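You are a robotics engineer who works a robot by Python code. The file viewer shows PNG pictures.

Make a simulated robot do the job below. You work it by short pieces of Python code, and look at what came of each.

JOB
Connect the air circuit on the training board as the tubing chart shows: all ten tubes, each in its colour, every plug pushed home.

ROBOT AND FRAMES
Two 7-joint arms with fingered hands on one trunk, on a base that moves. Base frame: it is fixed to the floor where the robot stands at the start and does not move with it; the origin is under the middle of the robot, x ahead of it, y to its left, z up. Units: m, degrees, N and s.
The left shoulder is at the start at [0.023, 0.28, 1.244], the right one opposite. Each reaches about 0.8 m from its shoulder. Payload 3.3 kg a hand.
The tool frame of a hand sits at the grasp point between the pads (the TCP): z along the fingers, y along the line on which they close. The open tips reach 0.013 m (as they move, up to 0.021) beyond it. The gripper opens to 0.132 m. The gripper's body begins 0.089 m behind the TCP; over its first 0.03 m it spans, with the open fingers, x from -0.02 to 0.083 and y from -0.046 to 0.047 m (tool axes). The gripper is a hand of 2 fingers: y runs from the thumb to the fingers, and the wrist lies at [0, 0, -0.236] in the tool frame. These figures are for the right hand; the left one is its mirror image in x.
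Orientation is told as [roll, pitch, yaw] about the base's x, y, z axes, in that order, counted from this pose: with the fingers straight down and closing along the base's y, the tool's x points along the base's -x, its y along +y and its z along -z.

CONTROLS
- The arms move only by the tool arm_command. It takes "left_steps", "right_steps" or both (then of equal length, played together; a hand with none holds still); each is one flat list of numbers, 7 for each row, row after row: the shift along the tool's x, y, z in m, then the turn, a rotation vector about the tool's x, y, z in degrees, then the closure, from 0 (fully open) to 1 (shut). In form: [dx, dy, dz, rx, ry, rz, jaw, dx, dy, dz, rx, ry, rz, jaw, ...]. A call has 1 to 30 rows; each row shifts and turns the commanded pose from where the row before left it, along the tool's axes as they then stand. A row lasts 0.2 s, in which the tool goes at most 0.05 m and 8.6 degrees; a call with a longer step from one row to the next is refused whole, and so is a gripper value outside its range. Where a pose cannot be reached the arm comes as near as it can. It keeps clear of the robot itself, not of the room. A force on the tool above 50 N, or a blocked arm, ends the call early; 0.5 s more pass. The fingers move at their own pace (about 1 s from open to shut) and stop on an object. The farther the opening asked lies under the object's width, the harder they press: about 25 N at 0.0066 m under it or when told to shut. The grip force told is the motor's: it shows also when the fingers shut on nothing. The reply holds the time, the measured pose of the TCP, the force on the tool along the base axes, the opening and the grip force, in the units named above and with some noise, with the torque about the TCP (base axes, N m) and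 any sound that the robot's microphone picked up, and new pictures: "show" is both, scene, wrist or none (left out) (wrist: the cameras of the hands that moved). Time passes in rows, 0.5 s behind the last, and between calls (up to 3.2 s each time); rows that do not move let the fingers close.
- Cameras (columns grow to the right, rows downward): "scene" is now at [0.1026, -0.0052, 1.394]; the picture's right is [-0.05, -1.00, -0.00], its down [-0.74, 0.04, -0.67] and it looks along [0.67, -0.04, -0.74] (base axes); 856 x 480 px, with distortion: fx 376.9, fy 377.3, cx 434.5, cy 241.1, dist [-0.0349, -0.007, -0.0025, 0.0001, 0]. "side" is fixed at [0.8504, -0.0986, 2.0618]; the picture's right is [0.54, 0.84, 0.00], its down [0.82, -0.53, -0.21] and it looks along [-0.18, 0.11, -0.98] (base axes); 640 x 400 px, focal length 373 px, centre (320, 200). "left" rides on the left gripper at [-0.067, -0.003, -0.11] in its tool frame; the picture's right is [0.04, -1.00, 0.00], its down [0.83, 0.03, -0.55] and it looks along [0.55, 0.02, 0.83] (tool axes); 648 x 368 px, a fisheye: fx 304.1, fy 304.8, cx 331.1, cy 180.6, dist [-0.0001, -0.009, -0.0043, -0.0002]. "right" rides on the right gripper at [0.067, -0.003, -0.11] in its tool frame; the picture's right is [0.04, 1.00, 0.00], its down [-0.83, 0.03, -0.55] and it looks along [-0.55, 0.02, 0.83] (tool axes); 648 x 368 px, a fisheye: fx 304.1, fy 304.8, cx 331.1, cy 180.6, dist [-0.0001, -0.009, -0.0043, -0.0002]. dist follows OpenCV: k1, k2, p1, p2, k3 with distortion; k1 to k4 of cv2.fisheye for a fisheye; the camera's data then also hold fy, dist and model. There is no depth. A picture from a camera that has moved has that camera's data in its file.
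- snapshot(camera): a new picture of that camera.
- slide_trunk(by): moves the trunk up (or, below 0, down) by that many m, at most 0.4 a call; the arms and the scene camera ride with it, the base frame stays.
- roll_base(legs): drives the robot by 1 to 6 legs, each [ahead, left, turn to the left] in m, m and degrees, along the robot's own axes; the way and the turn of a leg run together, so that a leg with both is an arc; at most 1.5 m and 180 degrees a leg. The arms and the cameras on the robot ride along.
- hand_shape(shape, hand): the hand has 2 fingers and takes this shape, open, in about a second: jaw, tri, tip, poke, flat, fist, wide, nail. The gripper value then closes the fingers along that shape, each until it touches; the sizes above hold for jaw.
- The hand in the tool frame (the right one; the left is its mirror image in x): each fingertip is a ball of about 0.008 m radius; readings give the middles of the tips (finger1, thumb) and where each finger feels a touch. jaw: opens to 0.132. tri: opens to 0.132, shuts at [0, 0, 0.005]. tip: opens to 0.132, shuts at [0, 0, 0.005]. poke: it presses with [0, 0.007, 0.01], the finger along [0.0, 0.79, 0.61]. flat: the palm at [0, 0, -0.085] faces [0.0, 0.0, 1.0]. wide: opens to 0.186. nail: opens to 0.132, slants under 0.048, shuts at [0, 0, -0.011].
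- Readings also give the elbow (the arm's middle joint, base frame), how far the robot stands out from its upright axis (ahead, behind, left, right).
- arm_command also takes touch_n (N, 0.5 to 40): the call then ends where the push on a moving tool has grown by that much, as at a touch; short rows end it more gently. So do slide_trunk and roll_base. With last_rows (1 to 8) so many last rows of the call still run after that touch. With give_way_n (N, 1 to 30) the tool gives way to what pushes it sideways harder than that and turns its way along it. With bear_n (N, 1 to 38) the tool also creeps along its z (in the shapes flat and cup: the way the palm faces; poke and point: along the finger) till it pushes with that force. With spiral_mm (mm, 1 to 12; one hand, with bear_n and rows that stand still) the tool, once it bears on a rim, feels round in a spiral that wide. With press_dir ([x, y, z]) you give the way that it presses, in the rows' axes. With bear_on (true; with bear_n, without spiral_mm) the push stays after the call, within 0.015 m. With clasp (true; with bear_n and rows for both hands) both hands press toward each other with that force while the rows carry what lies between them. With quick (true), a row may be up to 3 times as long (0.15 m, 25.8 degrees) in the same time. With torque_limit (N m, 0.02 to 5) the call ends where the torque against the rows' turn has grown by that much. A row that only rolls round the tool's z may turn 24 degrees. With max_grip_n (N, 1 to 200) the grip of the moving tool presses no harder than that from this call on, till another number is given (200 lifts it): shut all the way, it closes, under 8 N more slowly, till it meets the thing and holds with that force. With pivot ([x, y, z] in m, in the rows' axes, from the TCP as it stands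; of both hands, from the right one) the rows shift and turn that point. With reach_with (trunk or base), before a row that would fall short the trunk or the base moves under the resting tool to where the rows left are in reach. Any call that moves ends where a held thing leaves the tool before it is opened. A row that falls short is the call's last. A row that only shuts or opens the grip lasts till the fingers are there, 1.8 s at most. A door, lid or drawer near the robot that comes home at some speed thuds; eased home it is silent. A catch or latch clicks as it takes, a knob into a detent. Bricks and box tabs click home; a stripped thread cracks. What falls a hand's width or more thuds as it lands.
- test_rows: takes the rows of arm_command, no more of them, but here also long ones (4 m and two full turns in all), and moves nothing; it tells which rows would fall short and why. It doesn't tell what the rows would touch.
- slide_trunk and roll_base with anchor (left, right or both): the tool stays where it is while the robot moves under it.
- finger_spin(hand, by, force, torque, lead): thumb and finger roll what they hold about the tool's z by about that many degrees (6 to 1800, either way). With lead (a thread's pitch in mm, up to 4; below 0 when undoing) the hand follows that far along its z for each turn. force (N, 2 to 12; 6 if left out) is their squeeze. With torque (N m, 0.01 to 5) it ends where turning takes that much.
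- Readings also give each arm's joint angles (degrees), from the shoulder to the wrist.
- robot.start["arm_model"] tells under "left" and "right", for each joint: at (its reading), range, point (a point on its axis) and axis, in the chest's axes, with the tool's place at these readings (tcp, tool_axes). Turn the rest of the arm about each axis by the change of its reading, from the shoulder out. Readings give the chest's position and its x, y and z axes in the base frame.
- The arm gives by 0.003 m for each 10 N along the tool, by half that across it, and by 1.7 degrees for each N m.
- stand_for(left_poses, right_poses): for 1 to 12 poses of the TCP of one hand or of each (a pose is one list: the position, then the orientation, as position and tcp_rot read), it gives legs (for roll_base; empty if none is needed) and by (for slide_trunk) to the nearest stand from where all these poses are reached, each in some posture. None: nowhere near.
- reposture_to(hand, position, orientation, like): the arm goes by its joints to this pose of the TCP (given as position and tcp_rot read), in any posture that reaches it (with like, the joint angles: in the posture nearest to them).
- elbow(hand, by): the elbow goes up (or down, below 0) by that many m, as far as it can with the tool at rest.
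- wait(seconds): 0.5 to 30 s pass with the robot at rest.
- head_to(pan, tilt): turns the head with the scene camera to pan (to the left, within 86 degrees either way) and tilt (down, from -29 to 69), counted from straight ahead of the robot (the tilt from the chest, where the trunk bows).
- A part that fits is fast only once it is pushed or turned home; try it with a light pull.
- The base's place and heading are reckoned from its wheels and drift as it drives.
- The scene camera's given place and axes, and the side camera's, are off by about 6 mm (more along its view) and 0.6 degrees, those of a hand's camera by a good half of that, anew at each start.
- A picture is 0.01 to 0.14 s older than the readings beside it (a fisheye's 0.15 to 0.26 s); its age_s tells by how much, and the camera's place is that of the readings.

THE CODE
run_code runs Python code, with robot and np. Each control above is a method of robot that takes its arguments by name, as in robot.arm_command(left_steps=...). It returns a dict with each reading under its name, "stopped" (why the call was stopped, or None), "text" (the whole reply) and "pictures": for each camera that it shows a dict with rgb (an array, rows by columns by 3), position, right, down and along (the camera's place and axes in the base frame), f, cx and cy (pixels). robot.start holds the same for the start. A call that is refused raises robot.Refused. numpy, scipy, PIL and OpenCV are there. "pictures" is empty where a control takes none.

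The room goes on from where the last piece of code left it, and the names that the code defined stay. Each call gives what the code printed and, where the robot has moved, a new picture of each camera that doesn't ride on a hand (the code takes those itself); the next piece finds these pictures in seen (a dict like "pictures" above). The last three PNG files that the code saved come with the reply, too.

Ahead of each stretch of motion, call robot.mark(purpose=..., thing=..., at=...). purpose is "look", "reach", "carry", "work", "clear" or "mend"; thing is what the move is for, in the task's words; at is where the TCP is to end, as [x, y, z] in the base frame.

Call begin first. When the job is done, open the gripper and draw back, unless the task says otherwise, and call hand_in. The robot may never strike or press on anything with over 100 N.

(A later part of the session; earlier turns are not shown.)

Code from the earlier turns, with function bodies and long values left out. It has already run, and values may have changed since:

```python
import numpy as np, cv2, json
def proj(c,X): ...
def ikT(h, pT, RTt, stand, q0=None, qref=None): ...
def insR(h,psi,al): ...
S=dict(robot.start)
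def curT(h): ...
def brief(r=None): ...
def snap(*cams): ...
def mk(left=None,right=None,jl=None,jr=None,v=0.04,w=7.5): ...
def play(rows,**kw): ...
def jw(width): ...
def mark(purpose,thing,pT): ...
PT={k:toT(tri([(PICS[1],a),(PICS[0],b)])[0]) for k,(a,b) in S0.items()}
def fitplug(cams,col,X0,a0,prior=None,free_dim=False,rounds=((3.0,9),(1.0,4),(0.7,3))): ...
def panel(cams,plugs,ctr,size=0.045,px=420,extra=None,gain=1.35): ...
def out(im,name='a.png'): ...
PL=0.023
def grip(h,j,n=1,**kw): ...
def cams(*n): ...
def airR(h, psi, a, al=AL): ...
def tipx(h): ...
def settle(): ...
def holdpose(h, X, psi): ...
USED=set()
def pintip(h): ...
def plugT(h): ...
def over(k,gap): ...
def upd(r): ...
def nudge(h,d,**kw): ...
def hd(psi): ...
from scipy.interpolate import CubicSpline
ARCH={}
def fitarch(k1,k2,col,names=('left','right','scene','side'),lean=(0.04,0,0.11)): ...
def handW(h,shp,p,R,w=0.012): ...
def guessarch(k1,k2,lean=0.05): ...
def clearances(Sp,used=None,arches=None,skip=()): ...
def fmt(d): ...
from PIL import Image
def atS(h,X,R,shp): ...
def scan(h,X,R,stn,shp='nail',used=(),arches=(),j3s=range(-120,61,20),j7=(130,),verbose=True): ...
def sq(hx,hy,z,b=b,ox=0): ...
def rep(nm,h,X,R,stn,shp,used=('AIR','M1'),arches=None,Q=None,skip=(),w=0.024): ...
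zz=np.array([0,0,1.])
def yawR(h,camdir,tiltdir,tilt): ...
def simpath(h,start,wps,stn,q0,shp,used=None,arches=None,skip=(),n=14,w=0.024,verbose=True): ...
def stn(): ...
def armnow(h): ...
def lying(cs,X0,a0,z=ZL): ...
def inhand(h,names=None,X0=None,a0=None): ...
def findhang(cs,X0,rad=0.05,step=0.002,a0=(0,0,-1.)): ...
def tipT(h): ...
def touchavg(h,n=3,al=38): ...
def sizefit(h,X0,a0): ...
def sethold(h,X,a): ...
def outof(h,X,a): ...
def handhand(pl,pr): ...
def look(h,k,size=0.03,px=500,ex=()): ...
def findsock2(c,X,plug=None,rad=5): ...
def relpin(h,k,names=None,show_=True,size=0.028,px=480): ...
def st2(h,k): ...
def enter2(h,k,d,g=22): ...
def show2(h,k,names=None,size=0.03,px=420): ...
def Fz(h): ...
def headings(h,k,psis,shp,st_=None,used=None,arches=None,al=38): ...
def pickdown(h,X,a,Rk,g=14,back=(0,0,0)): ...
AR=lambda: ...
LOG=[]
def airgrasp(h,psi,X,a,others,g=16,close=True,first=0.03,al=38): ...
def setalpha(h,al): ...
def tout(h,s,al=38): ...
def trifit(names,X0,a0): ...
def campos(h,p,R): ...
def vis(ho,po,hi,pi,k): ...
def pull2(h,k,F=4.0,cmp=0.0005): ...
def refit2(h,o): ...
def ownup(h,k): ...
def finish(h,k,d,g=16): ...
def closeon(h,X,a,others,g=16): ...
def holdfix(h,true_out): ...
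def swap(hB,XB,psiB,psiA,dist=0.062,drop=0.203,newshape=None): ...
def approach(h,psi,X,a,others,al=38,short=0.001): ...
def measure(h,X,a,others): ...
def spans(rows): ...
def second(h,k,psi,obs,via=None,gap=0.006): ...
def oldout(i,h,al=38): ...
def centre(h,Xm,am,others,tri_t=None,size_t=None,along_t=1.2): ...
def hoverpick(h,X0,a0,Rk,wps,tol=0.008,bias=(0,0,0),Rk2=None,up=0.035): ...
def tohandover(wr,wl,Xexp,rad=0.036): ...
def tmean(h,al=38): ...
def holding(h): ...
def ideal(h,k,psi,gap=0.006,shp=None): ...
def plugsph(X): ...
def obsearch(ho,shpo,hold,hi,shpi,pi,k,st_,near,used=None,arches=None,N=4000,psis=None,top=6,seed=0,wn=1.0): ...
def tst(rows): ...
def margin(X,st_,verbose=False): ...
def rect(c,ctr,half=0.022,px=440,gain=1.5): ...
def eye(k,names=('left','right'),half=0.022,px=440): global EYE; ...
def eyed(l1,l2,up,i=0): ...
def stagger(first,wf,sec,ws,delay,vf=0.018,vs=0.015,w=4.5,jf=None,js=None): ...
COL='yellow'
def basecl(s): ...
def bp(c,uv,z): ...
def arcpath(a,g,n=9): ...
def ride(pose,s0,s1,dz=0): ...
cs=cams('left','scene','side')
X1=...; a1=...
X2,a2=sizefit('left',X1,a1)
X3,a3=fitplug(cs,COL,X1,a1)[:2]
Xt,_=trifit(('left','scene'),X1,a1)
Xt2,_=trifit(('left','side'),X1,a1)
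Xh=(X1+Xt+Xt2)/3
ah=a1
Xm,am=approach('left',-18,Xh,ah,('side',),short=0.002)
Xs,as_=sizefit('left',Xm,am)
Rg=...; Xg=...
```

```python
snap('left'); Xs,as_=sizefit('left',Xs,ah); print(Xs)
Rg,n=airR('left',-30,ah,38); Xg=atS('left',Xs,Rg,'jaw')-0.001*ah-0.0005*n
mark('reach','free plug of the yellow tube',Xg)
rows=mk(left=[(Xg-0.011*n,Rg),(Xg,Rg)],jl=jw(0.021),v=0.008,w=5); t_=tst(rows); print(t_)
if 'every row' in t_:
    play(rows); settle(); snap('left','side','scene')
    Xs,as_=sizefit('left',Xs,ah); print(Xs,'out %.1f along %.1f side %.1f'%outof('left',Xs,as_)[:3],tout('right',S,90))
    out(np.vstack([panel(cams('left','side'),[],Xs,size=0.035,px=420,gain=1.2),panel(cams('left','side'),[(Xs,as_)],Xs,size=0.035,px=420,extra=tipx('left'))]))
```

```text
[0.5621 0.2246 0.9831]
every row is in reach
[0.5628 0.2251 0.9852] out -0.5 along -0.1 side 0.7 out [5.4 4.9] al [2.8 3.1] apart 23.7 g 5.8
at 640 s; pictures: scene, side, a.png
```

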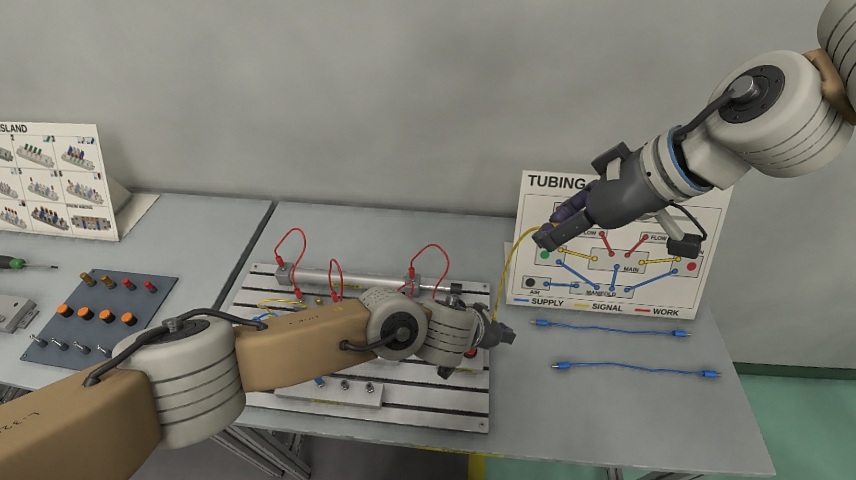

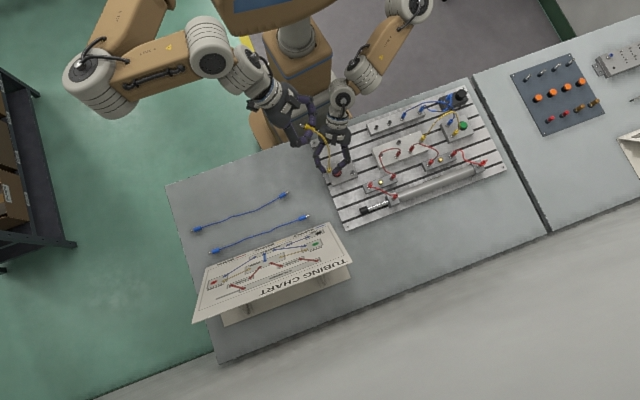

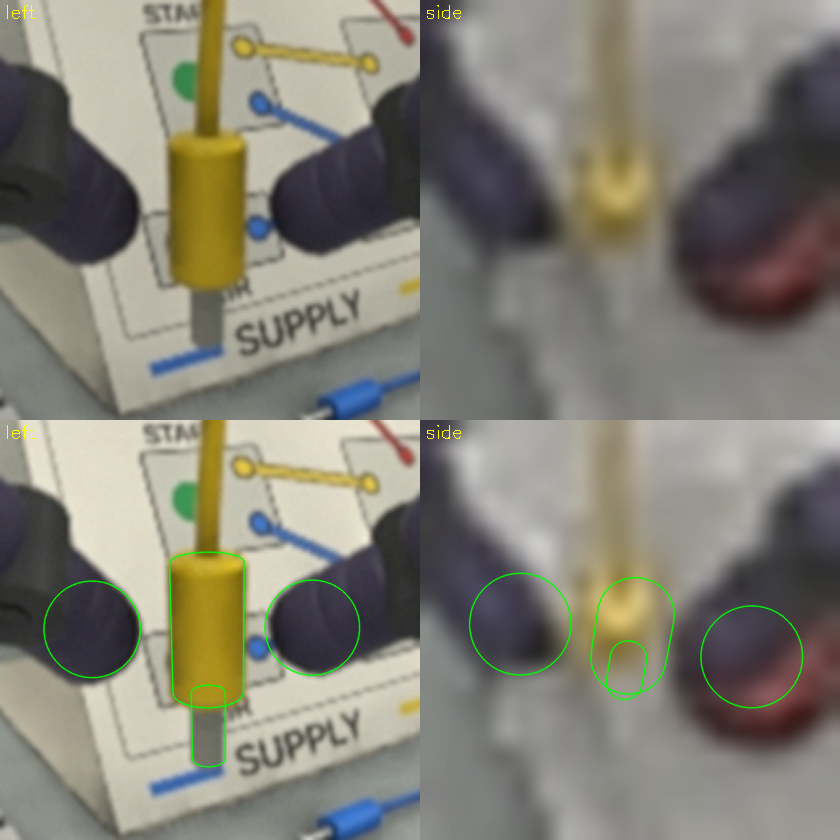

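```python
o=outof('left',Xs,as_); nudge('left',1e-3*(-2.0*o[3]-1.2*as_)); settle(); snap('left','side')
Xs,as_=sizefit('left',Xs,ah); o=outof('left',Xs,as_); print('out %.1f along %.1f side %.1f'%o[:3])
im=panel(cams('left','side'),[(Xs,as_)],Xs,size=0.035,px=300,extra=tipx('left'))
if 0.2<o[0]<2.8 and abs(o[1]-1.2)<2.5:
    m=closeon('left',Xs,as_,('side',)); print(m,tout('left',S),tout('right',S,90))
    im=np.hstack([im,panel(cams('left','side'),[plugT('left')],Xs,size=0.035,px=300,extra=tipx('left'))])
out(im)
```

```text
out 1.0 along 1.1 side 0.3
left touch out [[-0.1, 0.7], [0.4, -0.5]] mean 0.1 apart 23.5 g 15.9
closed: out 1.9 along 1.1 side 0.3
left HOLD [ 0.0009 -0.      0.0064] [-0.618 -0.007  0.786]
0.12128890412016677 out [ 0.4 -0.5] al [-0.  0.] apart 23.5 g 15.9 out [6.2 5. ] al [2.9 2.7] apart 23.7 g 5.3
at 643 s; pictures: scene, side, a.png
```

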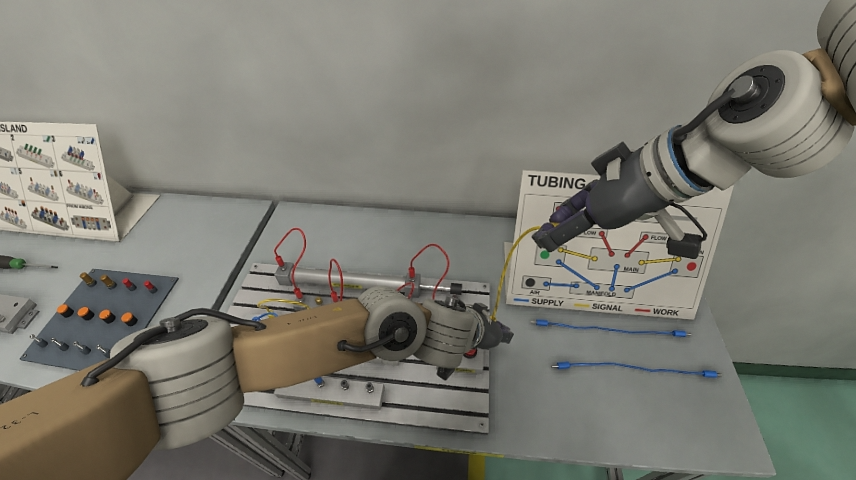

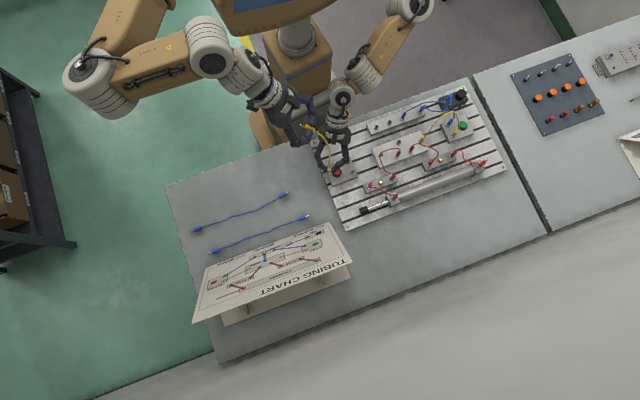

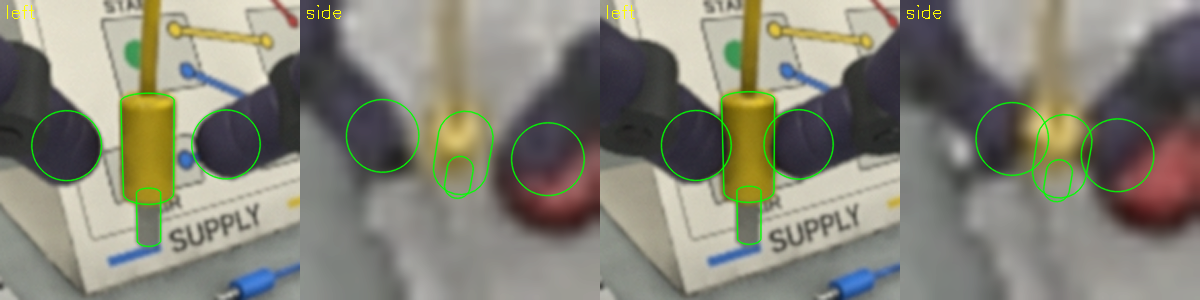

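```python
holdfix('left',m*1.8)
XB=np.array([0.568,0.318,1.22]); psiA=70; psiB=-18
XA=XB-0.083*hd(psiA)-0.19*zz
B0=plugT('left')[0]; A0=tipT('right')
mB=(B0+XB)/2+0.04*hd(psiA); mA=(A0+XA)/2-0.04*hd(psiA)
RA1=insR('right',65,46); RA2=insR('right',psiA,58)
w={'left':[holdpose('left',mB,-24),holdpose('left',XB,psiB)],'right':[(atS('right',mA,RA1,'nail'),RA1),(atS('right',XA,RA2,'nail'),RA2)]}
rows=mk(v=0.022,w=5,**w); t_=tst(rows); print(t_); spans(rows)
print(fmt(clearances(handW('right','nail',*w['right'][-1],0.032))))
if 'every row' in t_:
    mark('carry','yellow tube',w['left'][-1][0]); play(rows); print(tout('left',S),'|',tout('right',S,90))
    if holding('left'):
        mark('reach','second plug of the yellow tube',XA)
        grip('right',jw(0.034),n=1); upd(robot.wait(seconds=1.2)); snap('left','right','scene','side')
        Xh,ah=findhang(cams('right','scene'),XB-0.05*hd(psiA)-0.21*zz,rad=0.036); print(Xh,ah,'tips',tipT('right'))
        out(panel(cams('right','scene'),[(Xh,ah)],Xh,size=0.04,px=340))
```

```text
left HOLD [-0.     -0.0001  0.0049] [-0.618 -0.007  0.786]
every row is in reach
span [261, 238, 211, 187, 166, 150, 139, 133, 134, 143, 160, 181, 202, 212] min hh 0.083
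wall 389 chart 175 board 125 plugs 131 tubes 112
STOP stopped in row 14 (right hand): the held thing left the tool; the commanded pose is now the measured one
out [-0.  -0.2] al [-0.5 -0.3] apart 23.5 g 15.9 | none
at 648 s; pictures: scene, side
```

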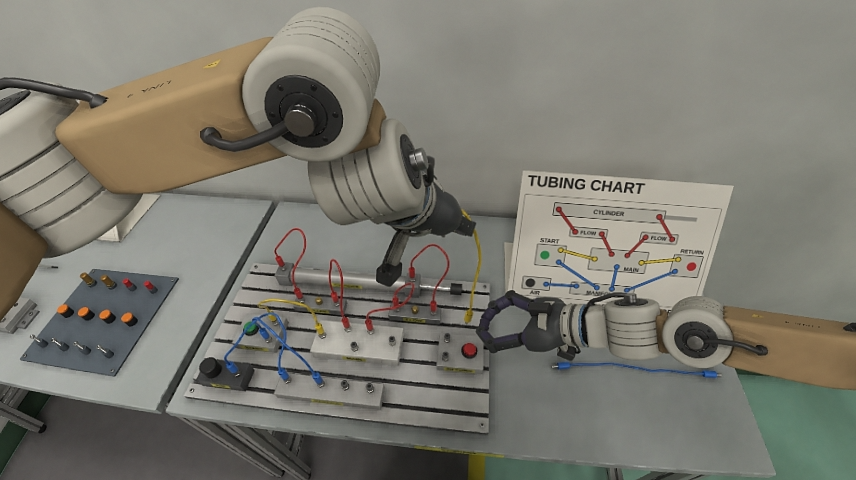

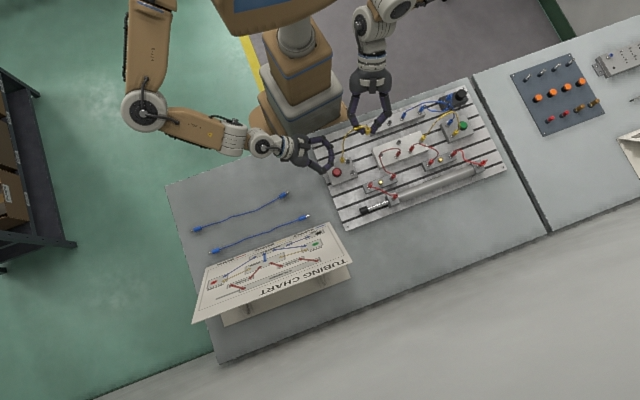

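```python
upd(robot.wait(seconds=0.8)); snap('left','right','scene','side'); brief()
Xh,ah=findhang(cams('right','scene'),plugT('left')[0]-0.05*hd(psiA)-0.21*zz,rad=0.04); print(Xh,ah,'tips',tipT('right'),plugT('left')[0])
out(panel(cams('right','scene','side'),[(Xh,ah)],Xh,size=0.04,px=340))
```

```text
t 648.5 stopped: None
left T [0.5644 0.3175 1.2256] z [ 0.59 -0.2  -0.78] F [0.6, -0.6, 0.1] w 0.0099 g 15.9 q [ 88  -2 -78  91 -84 -36  60]
right T [0.5394 0.2486 1.0257] z [ 0.29  0.8  -0.53] F [0.8, 0.1, 0.6] w 0.0001 g 12.1 q [ 48  45 -90  95  -8  -1 -36]
[0.5532 0.2659 1.0113] [ 0.0135  0.0357 -0.9993] tips [0.5371 0.2385 1.0323] [0.5672 0.3166 1.2218]
at 648 s; pictures: scene, side, a.png
```

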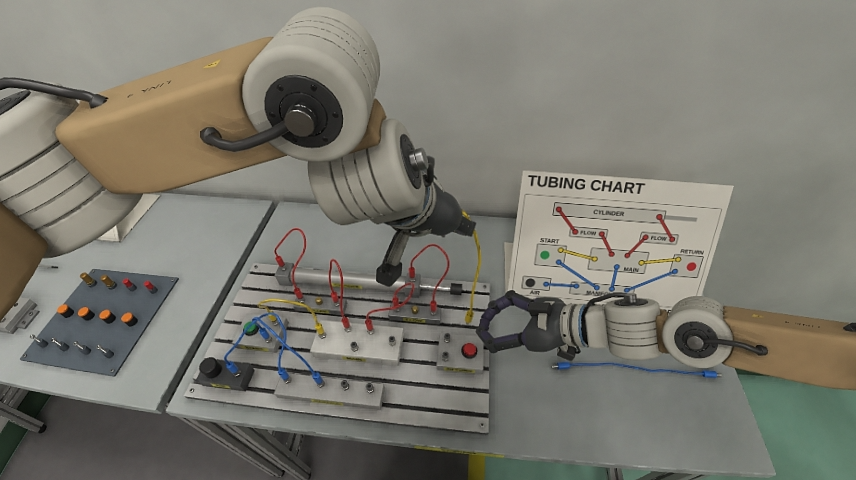

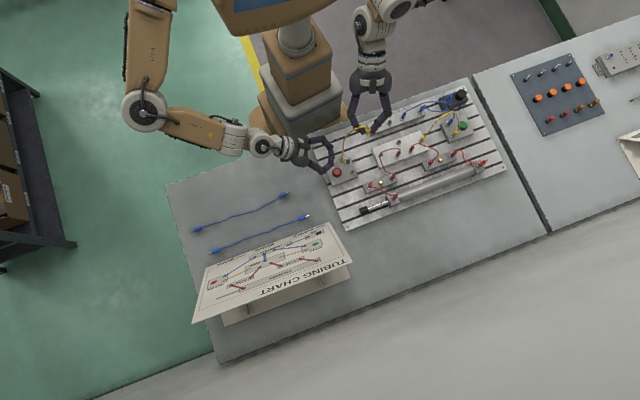

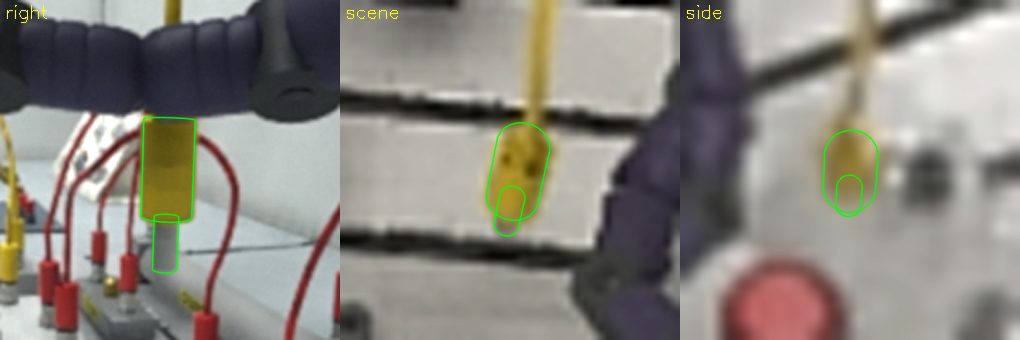

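```python
Xm,am=approach('right',70,Xh,ah,('scene',),short=-0.0005); print(S['right_grip_width'])
```

```text
right plug vs tips mm: out -1.0 along -0.8 side -0.7 | alpha 37.9 side 0.3
multi -1.0 tri -0.6 size -1.5 | along -0.9 side -0.7
0.0204
at 651 s; pictures: scene, side, a.png
```

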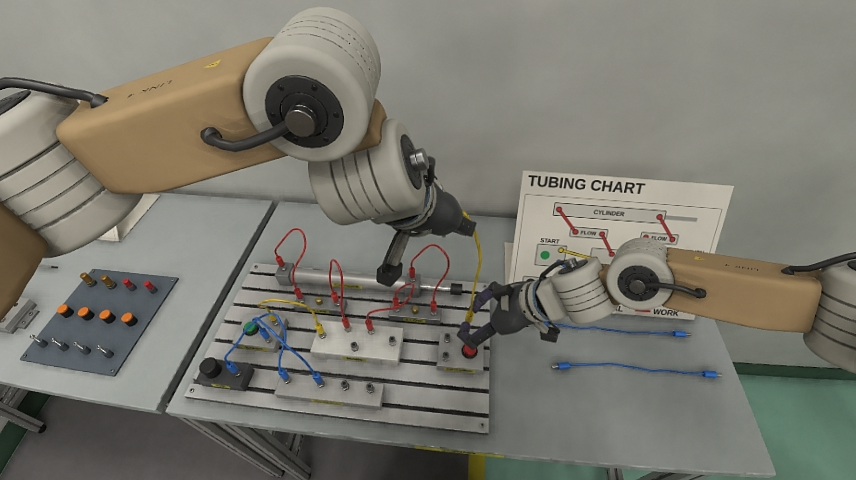

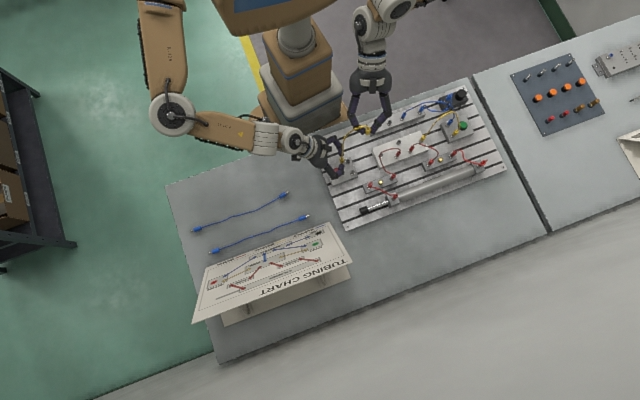

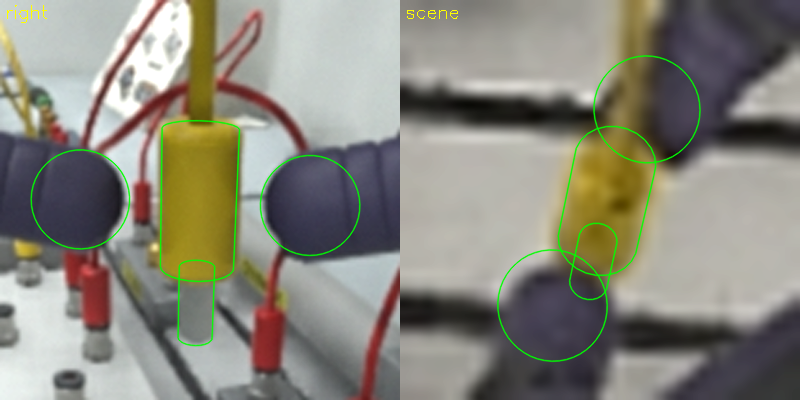

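```python
m=closeon('right',Xm,am,('scene',)); print(m,tout('right',S),LOG[-1]); holdfix('right',m*1.8 if m<0 else m*1.0)
print(tout('left',S))
COL='red'; 
try:
    ims=fitarch('FRi','MArr','red',names=('scene','side','right'),lean=(0.03,0.02,0.11)); Image.fromarray(ims[0]).save('b.png'); out(ims[2][::-1,::-1].copy())
finally: COL='yellow'
headings('left','MAyr',[-20,-10,0,10],'jaw')
pi=holdpose('left',over('MAyr',0.006),-3)
o1=obsearch('right','nail',True,'left','jaw',pi,'MAyr',stn(),np.array([0.555,0.31,0.97]),top=6,N=8000,psis=(45,100))
```

```text
right touch out [[0.3, 0.7], [1.4, 1.2]] mean 0.9 apart 23.9 g 15.9
closed: out 0.4 along -0.5 side 0.2
right HOLD [ 0.     -0.0007 -0.0115] [0.614 0.001 0.789]
0.8957964303013628 out [1.4 1.2] al [1.6 1.6] apart 23.9 g 15.9 ('right', 'yellow', 'nail', -0.9, -1.5, 0.4, 0.9)
right HOLD [-0.0003 -0.0007 -0.011 ] [0.614 0.001 0.789]
out [ 0.6 -1.4] al [0.1 0. ] apart 23.5 g 16.4
apex [0.5891 0.4525 1.0273] max u 0.6352784192486435
left MAyr -20 e0.000 [ 38  16 -77  75 -13 -42 -25] | H board 20 plugs 13 tubes 17 | A tubes 99 chart 401
left MAyr -10 e0.000 [ 38  13 -81  75  -7 -50 -17] | H board 20 plugs 18 tubes 22 | A tubes 116 chart 391
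left MAyr 0 e0.000 [ 40   9 -85  72  -5 -57  -7] | H board 20 plugs 23 tubes 27 | A tubes 126 chart 379
left MAyr 10 e0.000 [ 43   5 -88  68  -9 -64   7] | H board 20 plugs 25 tubes 30 | A tubes 138 chart 364
X [0.595 0.299 0.97 ] psi 48 al 38 dist 0.22 bear 81 dep 26 hh 41 cl 42 vis 19 7 48 [ 47  18 -74  73 -28 -32 -24]
X [0.595 0.291 0.958] psi 47 al 38 dist 0.22 bear 82 dep 22 hh 45 cl 38 vis 14 8 42 [ 45  19 -74  72 -26 -31 -26]
X [0.593 0.308 0.967] psi 57 al 38 dist 0.22 bear 85 dep 25 hh 38 cl 35 vis 12 7 48 [ 49  17 -75  68 -32 -23 -31]
X [0.589 0.307 0.961] psi 51 al 38 dist 0.21 bear 81 dep 24 hh 32 cl 38 vis 12 8 45 [ 46  17 -74  71 -28 -29 -27]
X [0.596 0.327 0.989] psi 46 al 38 dist 0.20 bear 79 dep 34 hh 32 cl 24 vis 31 4 52 [ 50  14 -75  73 -30 -36 -18]
X [0.579 0.32  1.002] psi 54 al 38 dist 0.23 bear 79 dep 35 hh 37 cl 38 vis 25 4 52 [ 51  19 -75  79 -35 -32 -20]
338 candidates
at 653 s; pictures: scene, side, b.png, a.png
```

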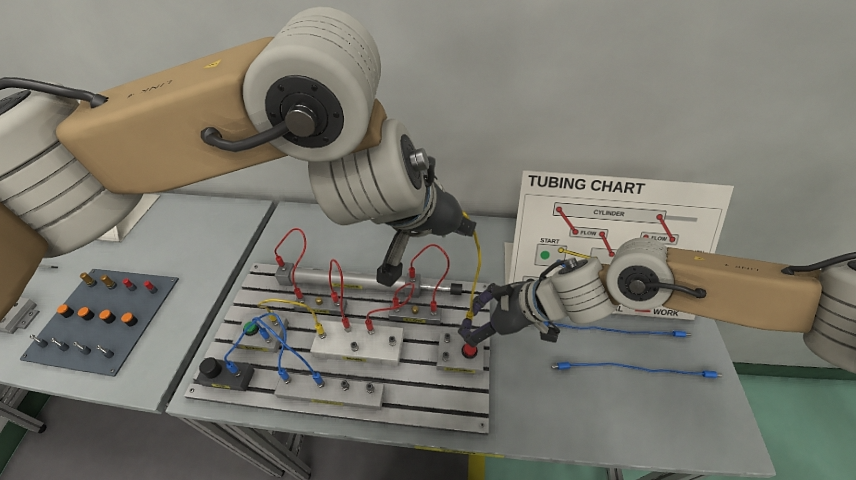

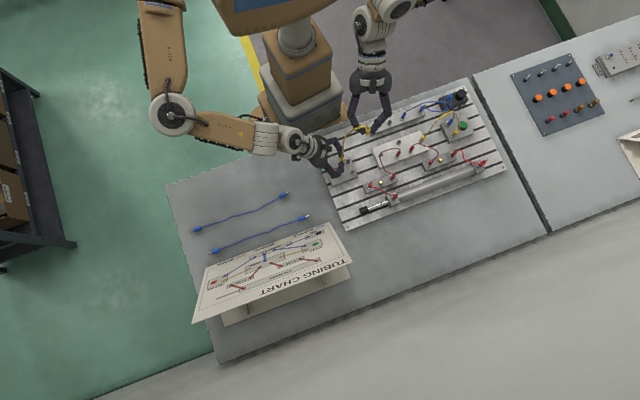

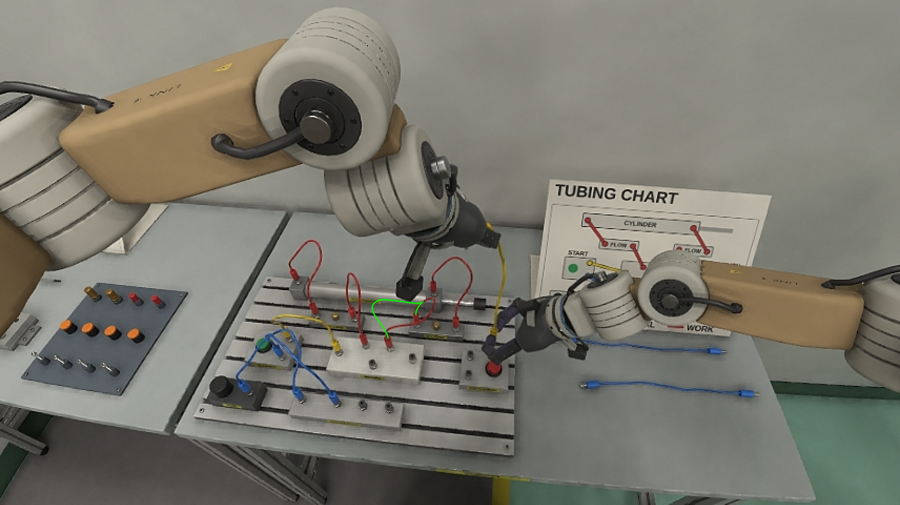

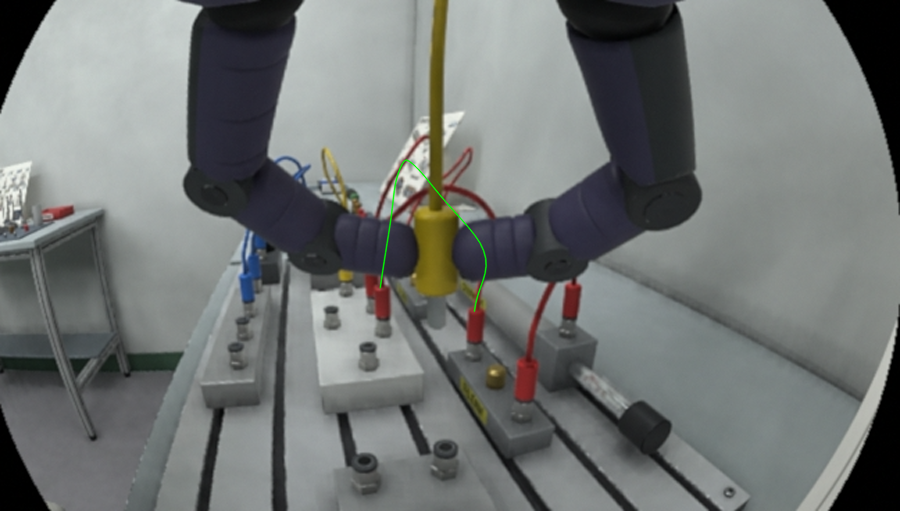

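```python
COL='red'
try:
    ims=fitarch('FRi','MArr','red',names=('scene','side','right'),lean=(-0.015,-0.045,0.085))
    q=ARCH[('FRi','MArr')]; print(q[::3].round(3), np.linalg.norm(np.diff(q,axis=0),axis=1).sum())
finally: COL='yellow'
cs=cams('scene','side','right'); ctr=np.array([0.60,0.42,0.96])
out(np.vstack([panel(cs,[],ctr,size=0.09,px=420),panel(cs,[],ctr,size=0.09,px=420,extra=lambda c:[proj(c,q)])]))
```

```text
apex [0.6007 0.3877 1.0151] max u 0.6444628545698573
[[0.633 0.417 0.919]
 [0.635 0.413 0.939]
 [0.639 0.406 0.957]
 [0.644 0.399 0.976]
 [0.643 0.388 0.994]
 [0.631 0.378 1.007]
 [0.612 0.38  1.014]
 [0.597 0.393 1.015]
 [0.59  0.411 1.01 ]
 [0.587 0.43  1.001]
 [0.583 0.442 0.986]
 [0.579 0.45  0.967]
 [0.574 0.456 0.948]
 [0.57  0.459 0.928]] 0.2671416951285435
at 653 s; pictures: a.png
```

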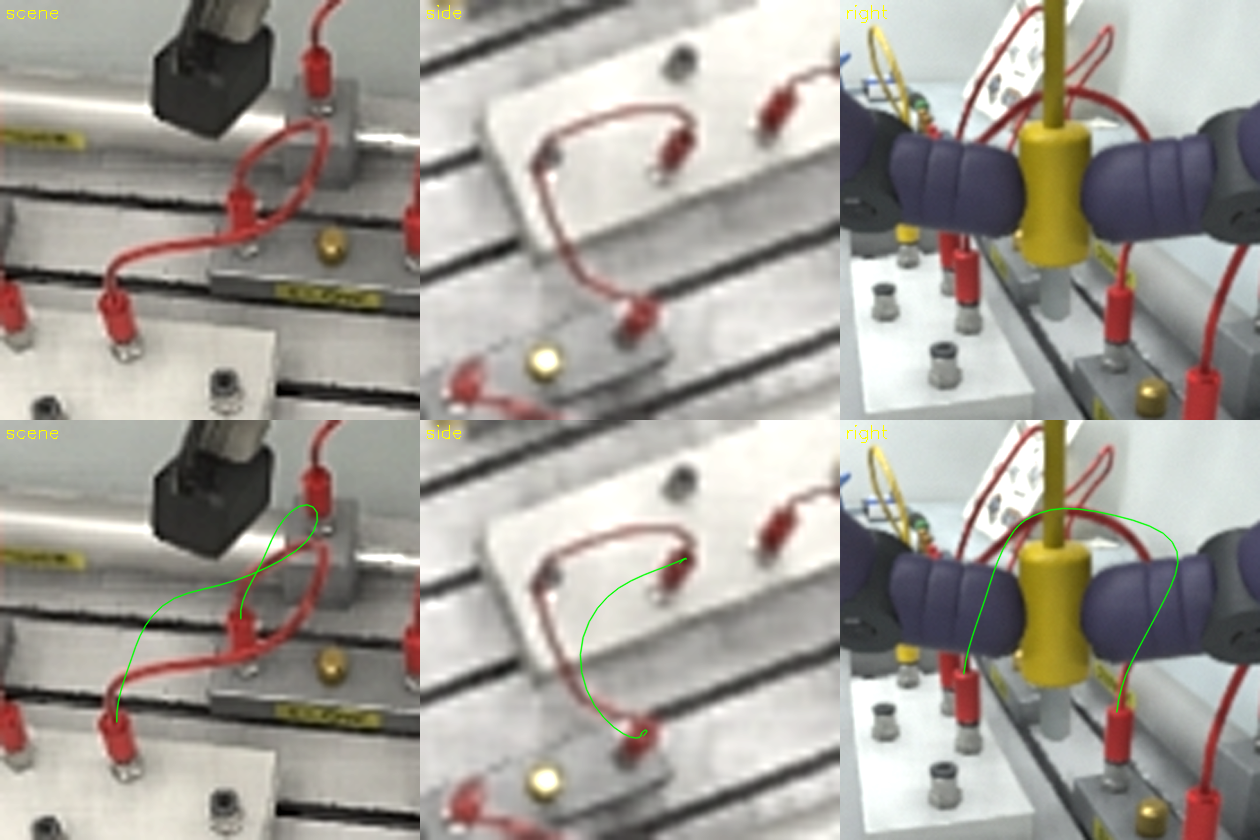

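```python
def pan2uv(c,ctr,size,px,pts):
    uv=np.round(proj(c,ctr)[0]); rad=min(int(max(10,size*c['f']/np.linalg.norm(np.array(ctr)-c['position']))),135); s=px/(2*rad)
    return uv-rad+(np.array(pts,float)+0.5)/s-0.5
def rs(pl,n):
    pl=np.array(pl,float); t=np.r_[0,np.cumsum(np.linalg.norm(np.diff(pl,axis=0),axis=1))]; return CubicSpline(t,pl)(np.linspace(0,t[-1],n))
def tracefit(k1,k2,traces,init):
    A,B=PT[k1]+[0,0,PL],PT[k2]+[0,0,PL]; tt=np.linspace(0,1,9)
    def curve(x): return CubicSpline(tt,np.vstack([A,x.reshape(-1,3),B]),bc_type=((1,[0,0,0.26]),(1,[0,0,-0.26])))(np.linspace(0,1,60))
    def res(x):
        q=curve(x); o=[]
        for c,uv in traces:
            pq=rs(proj(c,q),300); D=np.linalg.norm(pq[:,None]-uv[None],axis=2); o+=[D.min(0),0.3*D.min(1)[30:-30:6]]
        ds=np.linalg.norm(np.diff(q,axis=0),axis=1); o+=[(ds-0.268/59)*600,np.diff(q,2,axis=0).ravel()*600]
        return np.concatenate(o)
    x0=init[np.linspace(0,len(init)-1,9).astype(int)][1:-1].ravel()
    from scipy.optimize import least_squares
    return curve(least_squares(res,x0,x_scale=0.01).x)
tS=pan2uv(cs[0],ctr,0.09,420,rs([(112,290),(113,268),(140,252),(190,243),(240,235),(285,210),(315,170),(322,135),(305,125),(270,142),(245,168),(240,190)],80))
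tD=pan2uv(cs[1],ctr,0.09,420,rs([(x-420,y) for x,y in [(688,135),(683,118),(655,108),(610,112),(570,130),(545,155),(542,185),(553,220),(578,265),(610,290),(640,298)]],80))
init=CubicSpline([0,.25,.5,.75,1],[PT['FRi']+[0,0,PL],(0.63,0.39,0.975),(0.58,0.385,0.995),(0.565,0.44,0.98),PT['MArr']+[0,0,PL]])(np.linspace(0,1,40))
q=tracefit('FRi','MArr',[(cs[0],tS),(cs[1],tD)],init); ARCH[('FRi','MArr')]=q; print(q[::4].round(3))
out(panel(cs,[],ctr,size=0.09,px=420,extra=lambda c:[proj(c,q)]))
headings('left','MAyr',[-20,-10,0,10],'jaw')
```

```text
[[0.633 0.417 0.919]
 [0.633 0.415 0.937]
 [0.632 0.408 0.954]
 [0.632 0.399 0.97 ]
 [0.628 0.388 0.985]
 [0.619 0.378 0.999]
 [0.605 0.373 1.008]
 [0.588 0.374 1.01 ]
 [0.574 0.382 1.007]
 [0.567 0.397 0.999]
 [0.564 0.413 0.993]
 [0.565 0.43  0.986]
 [0.567 0.446 0.974]
 [0.569 0.456 0.959]
 [0.57  0.459 0.942]]
left MAyr -20 e0.000 [ 38  16 -77  75 -13 -42 -25] | H board 20 plugs 13 tubes 15 | A tubes 99 chart 401
left MAyr -10 e0.000 [ 38  13 -81  75  -7 -50 -17] | H board 20 plugs 18 tubes 22 | A tubes 116 chart 391
left MAyr 0 e0.000 [ 40   9 -85  72  -5 -57  -7] | H board 20 plugs 23 tubes 27 | A tubes 126 chart 379
left MAyr 10 e0.000 [ 43   5 -88  68  -9 -64   7] | H board 20 plugs 25 tubes 30 | A tubes 131 chart 364
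at 653 s; pictures: a.png
```

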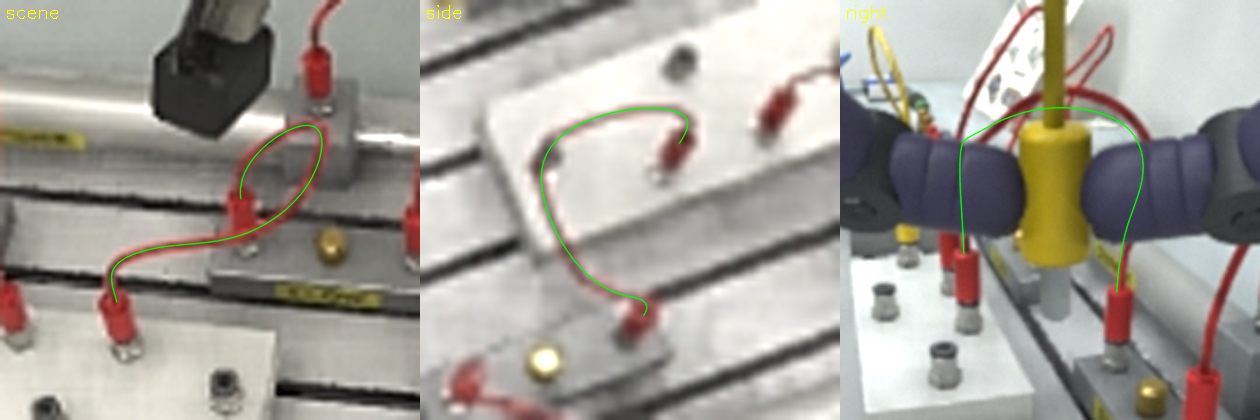

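```python
wl=[holdpose('left',(0.535,0.372,1.09),-10),holdpose('left',(0.523,0.406,0.99),-3),holdpose('left',(0.54,0.411,0.946),-2),holdpose('left',over('MAyr',0.006),-2)]
wr=[holdpose('right',(0.57,0.302,0.972),46)]
vis('right',wr[-1],'left',wl[-1],'MAyr')
simpath('left',curT('left'),wl,stn(),S['left_joint angles'],'jaw',list(USED),AR(),skip=('MAyr',),n=10,w=0.012)
rows=mk(left=wl,right=wr,v=0.021,w=4); print(tst(rows)); spans(rows)
print('down',tst(mk(left=wl+[holdpose('left',over('MAyr',-0.02),-2)],right=wr,v=0.021,w=4)))
print(fmt(clearances(handW('right','nail',*wr[-1],0.012))))
```

```text
vis [21. 16. 13.] dist 0.23 bearing 73 off-axis 26 vert -10
[0.564 0.318 1.226] e0.000 [ 95  -1 -85  92 -78 -31  63] | H wall 406 chart 309 board 319 plugs 296 tubes 198 | A wall 498 chart 477 board 467 plugs 445 tubes 367
[0.555 0.331 1.195] e0.000 [ 93   0 -90  97 -76 -34  67] | H wall 415 chart 308 board 290 plugs 268 tubes 175 | A wall 508 chart 473 board 436 plugs 416 tubes 342
[0.547 0.345 1.164] e0.000 [ 89   2 -92  99 -75 -38  69] | H wall 424 chart 307 board 263 plugs 240 tubes 145 | A wall 512 chart 470 board 405 plugs 385 tubes 318
[0.539 0.358 1.132] e0.000 [ 83   4 -93 100 -74 -44  69] | H wall 432 chart 306 board 233 plugs 206 tubes 114 | A wall 514 chart 465 board 374 plugs 354 tubes 294
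[0.533 0.37  1.1  ] e0.000 [ 75   6 -91  99 -74 -51  65] | H wall 438 chart 303 board 200 plugs 173 tubes 86 | A wall 513 chart 460 board 343 plugs 323 tubes 271
[0.528 0.382 1.068] e0.000 [ 64   9 -84  97 -72 -60  55] | H wall 444 chart 302 board 168 plugs 141 tubes 62 | A wall 513 chart 453 board 312 plugs 292 tubes 249
[0.523 0.395 1.035] e0.000 [ 52  13 -77  97 -58 -68  35] | H wall 450 chart 300 board 134 plugs 108 tubes 41 | A wall 523 chart 446 board 279 plugs 261 tubes 225
[0.52  0.405 1.002] e0.000 [ 48  16 -81  95 -37 -69  19] | H wall 453 chart 296 board 102 plugs 79 tubes 30 | A wall 539 chart 436 board 248 plugs 230 tubes 192
[0.527 0.41  0.969] e0.000 [ 45  15 -85  89 -20 -65   6] | H wall 447 chart 284 board 69 plugs 51 tubes 31 | A wall 542 chart 418 board 214 plugs 199 tubes 161
[0.547 0.411 0.94 ] e0.000 [ 42  12 -84  78 -10 -59  -4] | H wall 426 chart 263 board 40 plugs 27 tubes 25 | A wall 522 chart 391 board 182 plugs 168 tubes 134
every row is in reach
span [222, 211, 198, 185, 172, 161, 150, 141, 133, 128, 125, 122, 119, 116, 113, 111, 109] min hh 0.032
down every row is in reach
wall 381 chart 160 board 74 plugs 63 tubes 60
at 653 s; pictures: scene, side
```

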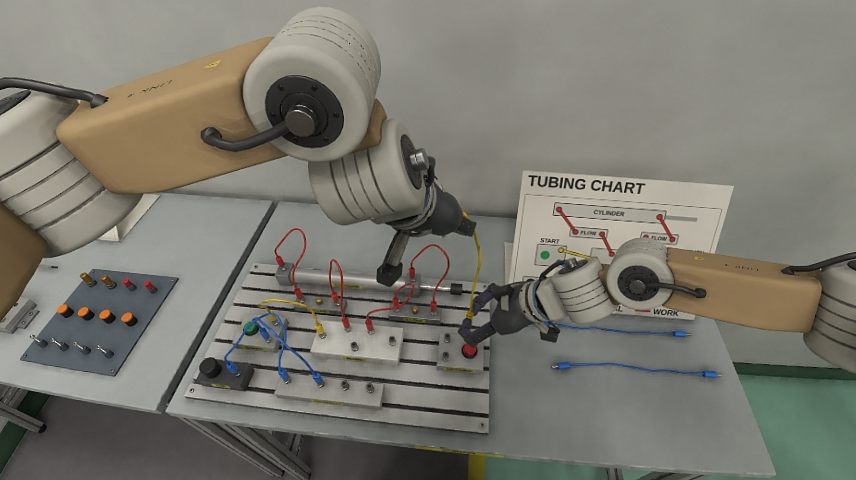

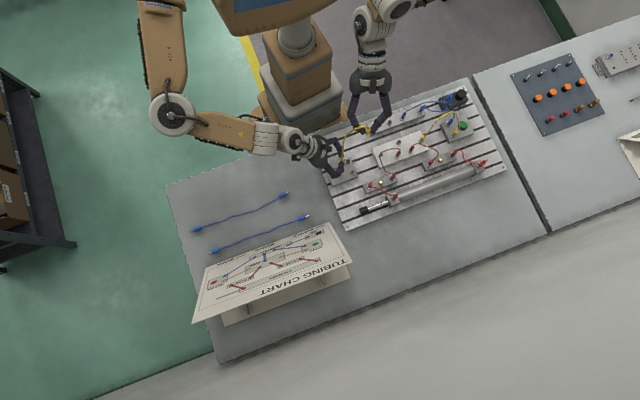

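```python
mark('carry','yellow tube',wl[-1][0]); play(rows); settle(); snap('left','right','scene'); print(tout('left',S),'|',tout('right',S))
print('own',ownup('left','MAyr'),'model',(pintip('left')-PT['MAyr'])*1e3,plugT('left')[1]); eye('MAyr',('left','right'))
```

```text
out [-0.2 -0.3] al [0.4 0.2] apart 23.5 g 16.0 | out [1.5 2.2] al [2.5 2.3] apart 23.9 g 15.8
own (np.float64(1.2100153992685596), np.float64(1.8830743232658858), np.float64(0.867305832834379)) model [-1.3601  0.0912  4.252 ] [-0.0034 -0.0021 -1.    ]
at 659 s; pictures: scene, side, a.png
```

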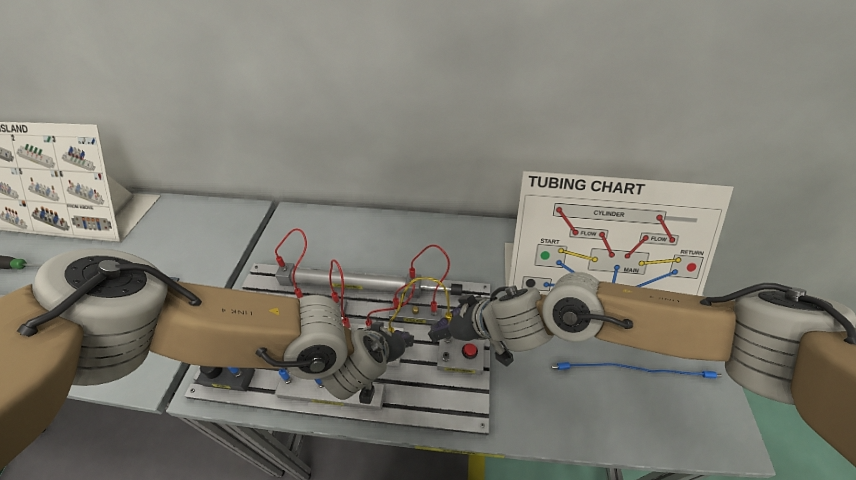

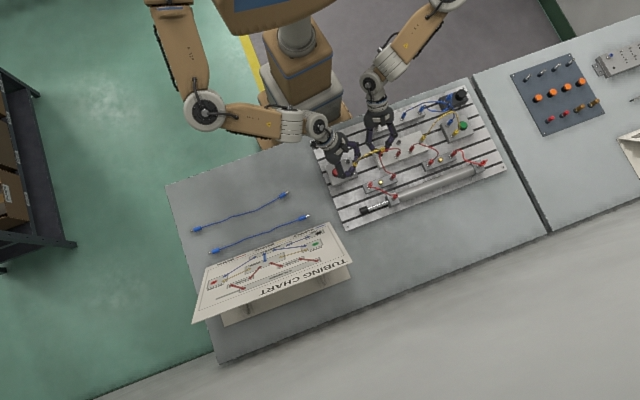

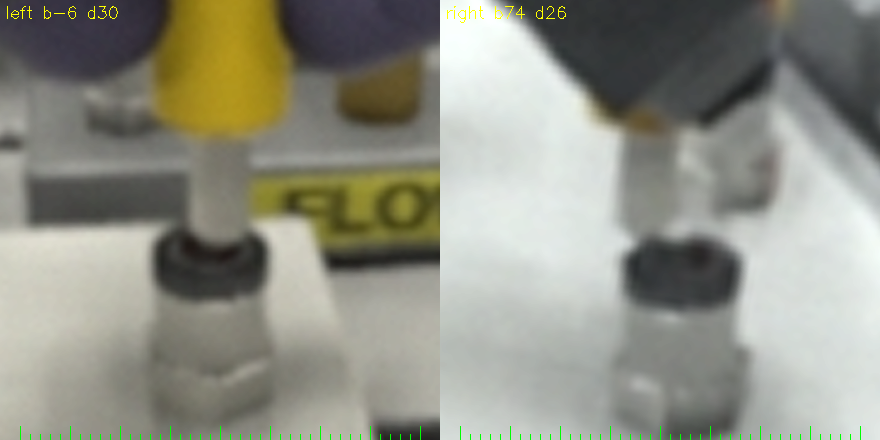

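```python
d=eyed(1.15,-3.4,1.7); ok=finish('left','MAyr',d,g=16); print(ok,tout('left',S))
```

```text
[-3.8 -0.8  4.1]
STOP stopped in row 9 (left hand): the force on the tool changed by as much as was asked; the commanded pose now lies on the row's line, as far along as the tool got
left MAyr pin-socket [-0.3 -0.2 -5.3] F [ 0.  -0.3 -0.1] g 16.2 w 0.0098 touch [[0.0, 0.007, 0.0052], [0.0004, -0.0057, 0.0038]] heard None
own view: lateral 0.2 depth -4.5 score 0.89
heard snap None
left pin-socket mm [  3.   -0.4 -15.3] F [-1.307   1.5214 11.71  ] w 0.0107 g 16.2 touch [[0.0006, 0.0073, 0.0033], [0.0004, -0.0059, 0.0049]]
out [0.6 0.5] al [-0.7  0.5] apart 23.8 g 16.2 [-1.6, 1.8, 17.4]
pull MAyr F0 17.4 -> -5.6 heard None
True out [0.  0.5] al [-0.1 -0. ] apart 22.7 g 15.9
at 666 s; pictures: scene, side, a.png, b.png
```

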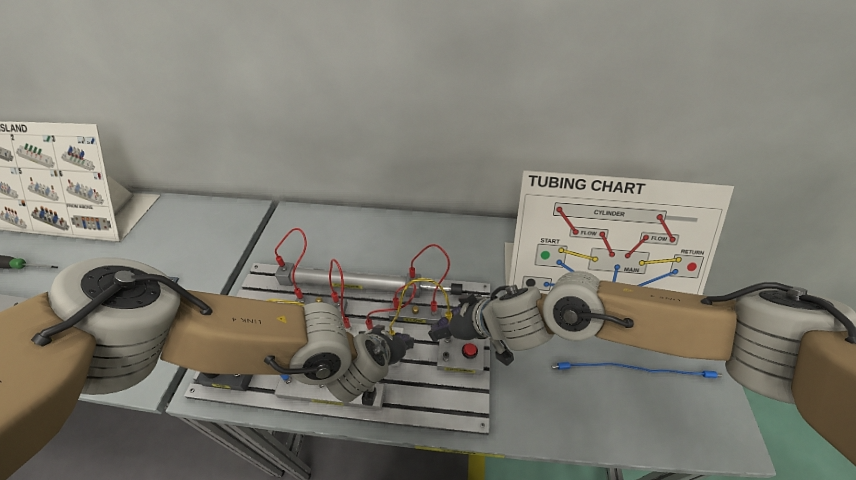

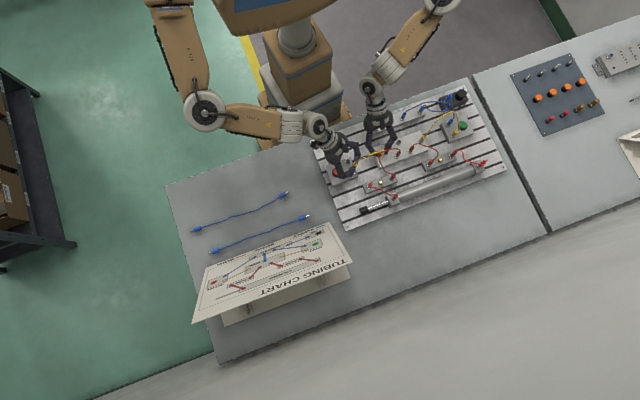

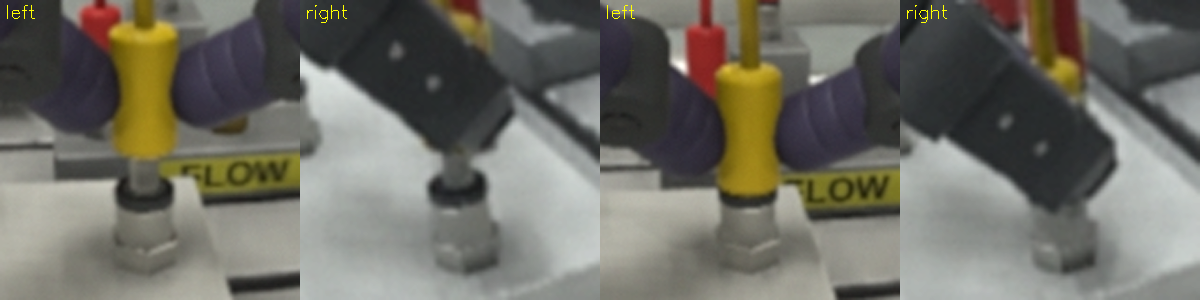

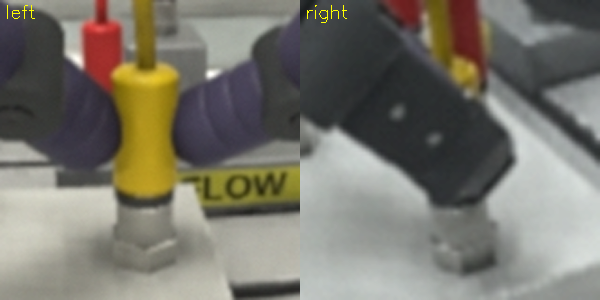

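```python
headings('right','REy',[35,45,55,65],'nail')
print(PT['REy'],PT['REb'])
pi=holdpose('right',over('REy',0.006),48)
o2=obsearch('left','jaw',False,'right','nail',pi,'REy',stn(),np.array([0.52,0.40,0.96]),arches=AR()+[guessarch('MAyr','REy',0.0)],top=8,N=12000,psis=(-70,10))
```

```text
right REy 35 e0.000 [ 38  12 -77  67 -10 -39 -26] | H board 20 plugs 20 tubes 61 | A tubes 149 chart 260
right REy 45 e0.000 [ 39  14 -75  66 -16 -31 -32] | H board 20 plugs 15 tubes 58 | A tubes 155 chart 244
right REy 55 e0.000 [ 41  15 -75  62 -22 -22 -38] | H board 20 plugs 12 tubes 56 | A tubes 152 chart 227
right REy 65 e0.000 [ 44  14 -75  56 -28 -12 -44] | H board 20 plugs 10 tubes 52 | A tubes 144 chart 209
[0.5704 0.3027 0.9005] [0.53   0.3028 0.9005]
X [0.519 0.411 0.962] psi 5 al 44 dist 0.22 bear -29 dep 24 hh 37 cl 22 vis 25 4 10 [  48   13 -101   89   -1  -73    9]
X [0.515 0.397 0.965] psi 2 al 44 dist 0.23 bear -27 dep 25 hh 29 cl 27 vis 21 4 10 [  47   13 -102   90    4  -72    3]
X [0.5   0.398 0.964] psi 1 al 46 dist 0.24 bear -26 dep 22 hh 36 cl 41 vis 17 6 10 [  48   13 -108   92   16  -74   -3]
X [0.493 0.415 0.952] psi 10 al 38 dist 0.24 bear -25 dep 24 hh 45 cl 44 vis 16 5 10 [ 46  11 -90  89 -31 -76  32]
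X [0.5   0.399 0.971] psi -8 al 45 dist 0.25 bear -31 dep 23 hh 43 cl 39 vis 14 5 10 [ 36  19 -94  96  24 -64 -32]
X [0.508 0.441 0.961] psi 7 al 40 dist 0.25 bear -34 dep 24 hh 66 cl 33 vis 26 5 10 [ 48  18 -94  93 -19 -73  21]
X [0.517 0.441 0.965] psi 8 al 41 dist 0.24 bear -35 dep 25 hh 63 cl 25 vis 30 4 10 [ 48  17 -94  92 -18 -74  21]
X [0.507 0.401 0.994] psi -16 al 46 dist 0.26 bear -36 dep 27 hh 55 cl 34 vis 23 3 10 [ 33  24 -83 102  12 -59 -36]
111 candidates
at 666 s; pictures: none, as the robot has not moved
```

```python
pl,Rl=curT('left'); Ro=insR('left',0,40)
wl=[(pl-0.016*hd(-2)+0.008*zz,Rl),(atS('left',(0.506,0.408,0.962),Ro,'jaw'),Ro)]
wr=[holdpose('right',over('REy',0.02),44),holdpose('right',over('REy',0.006),43)]
rows=stagger('left',wl,'right',wr,1,vf=0.014,vs=0.01,jf=jw(0.022)); t_=tst(rows); print(t_); spans(rows)
if 'every row' in t_:
    mark('clear','yellow plug',wl[-1][0]); grip('left',jw(0.022),n=1)
    rows=stagger('left',wl,'right',wr,1,vf=0.014,vs=0.01)
    mark('carry','yellow tube',wr[-1][0]); play(rows); settle(); snap('left','right','scene'); print(tout('right',S))
    print('own',ownup('right','REy'),'model',(pintip('right')-PT['REy'])*1e3); eye('REy',('right','left'))
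```

```text
every row is in reach
span [116, 116, 116, 117, 121, 127, 130] min hh 0.032
out [1.7 2.4] al [2.5 0. ] apart 23.9 g 15.9
own (np.float64(0.08860365367954331), np.float64(4.44682227901634), np.float64(0.8711518314424122)) model [-0.8018 -0.8171  6.0763]
at 670 s; pictures: scene, side, a.png
```

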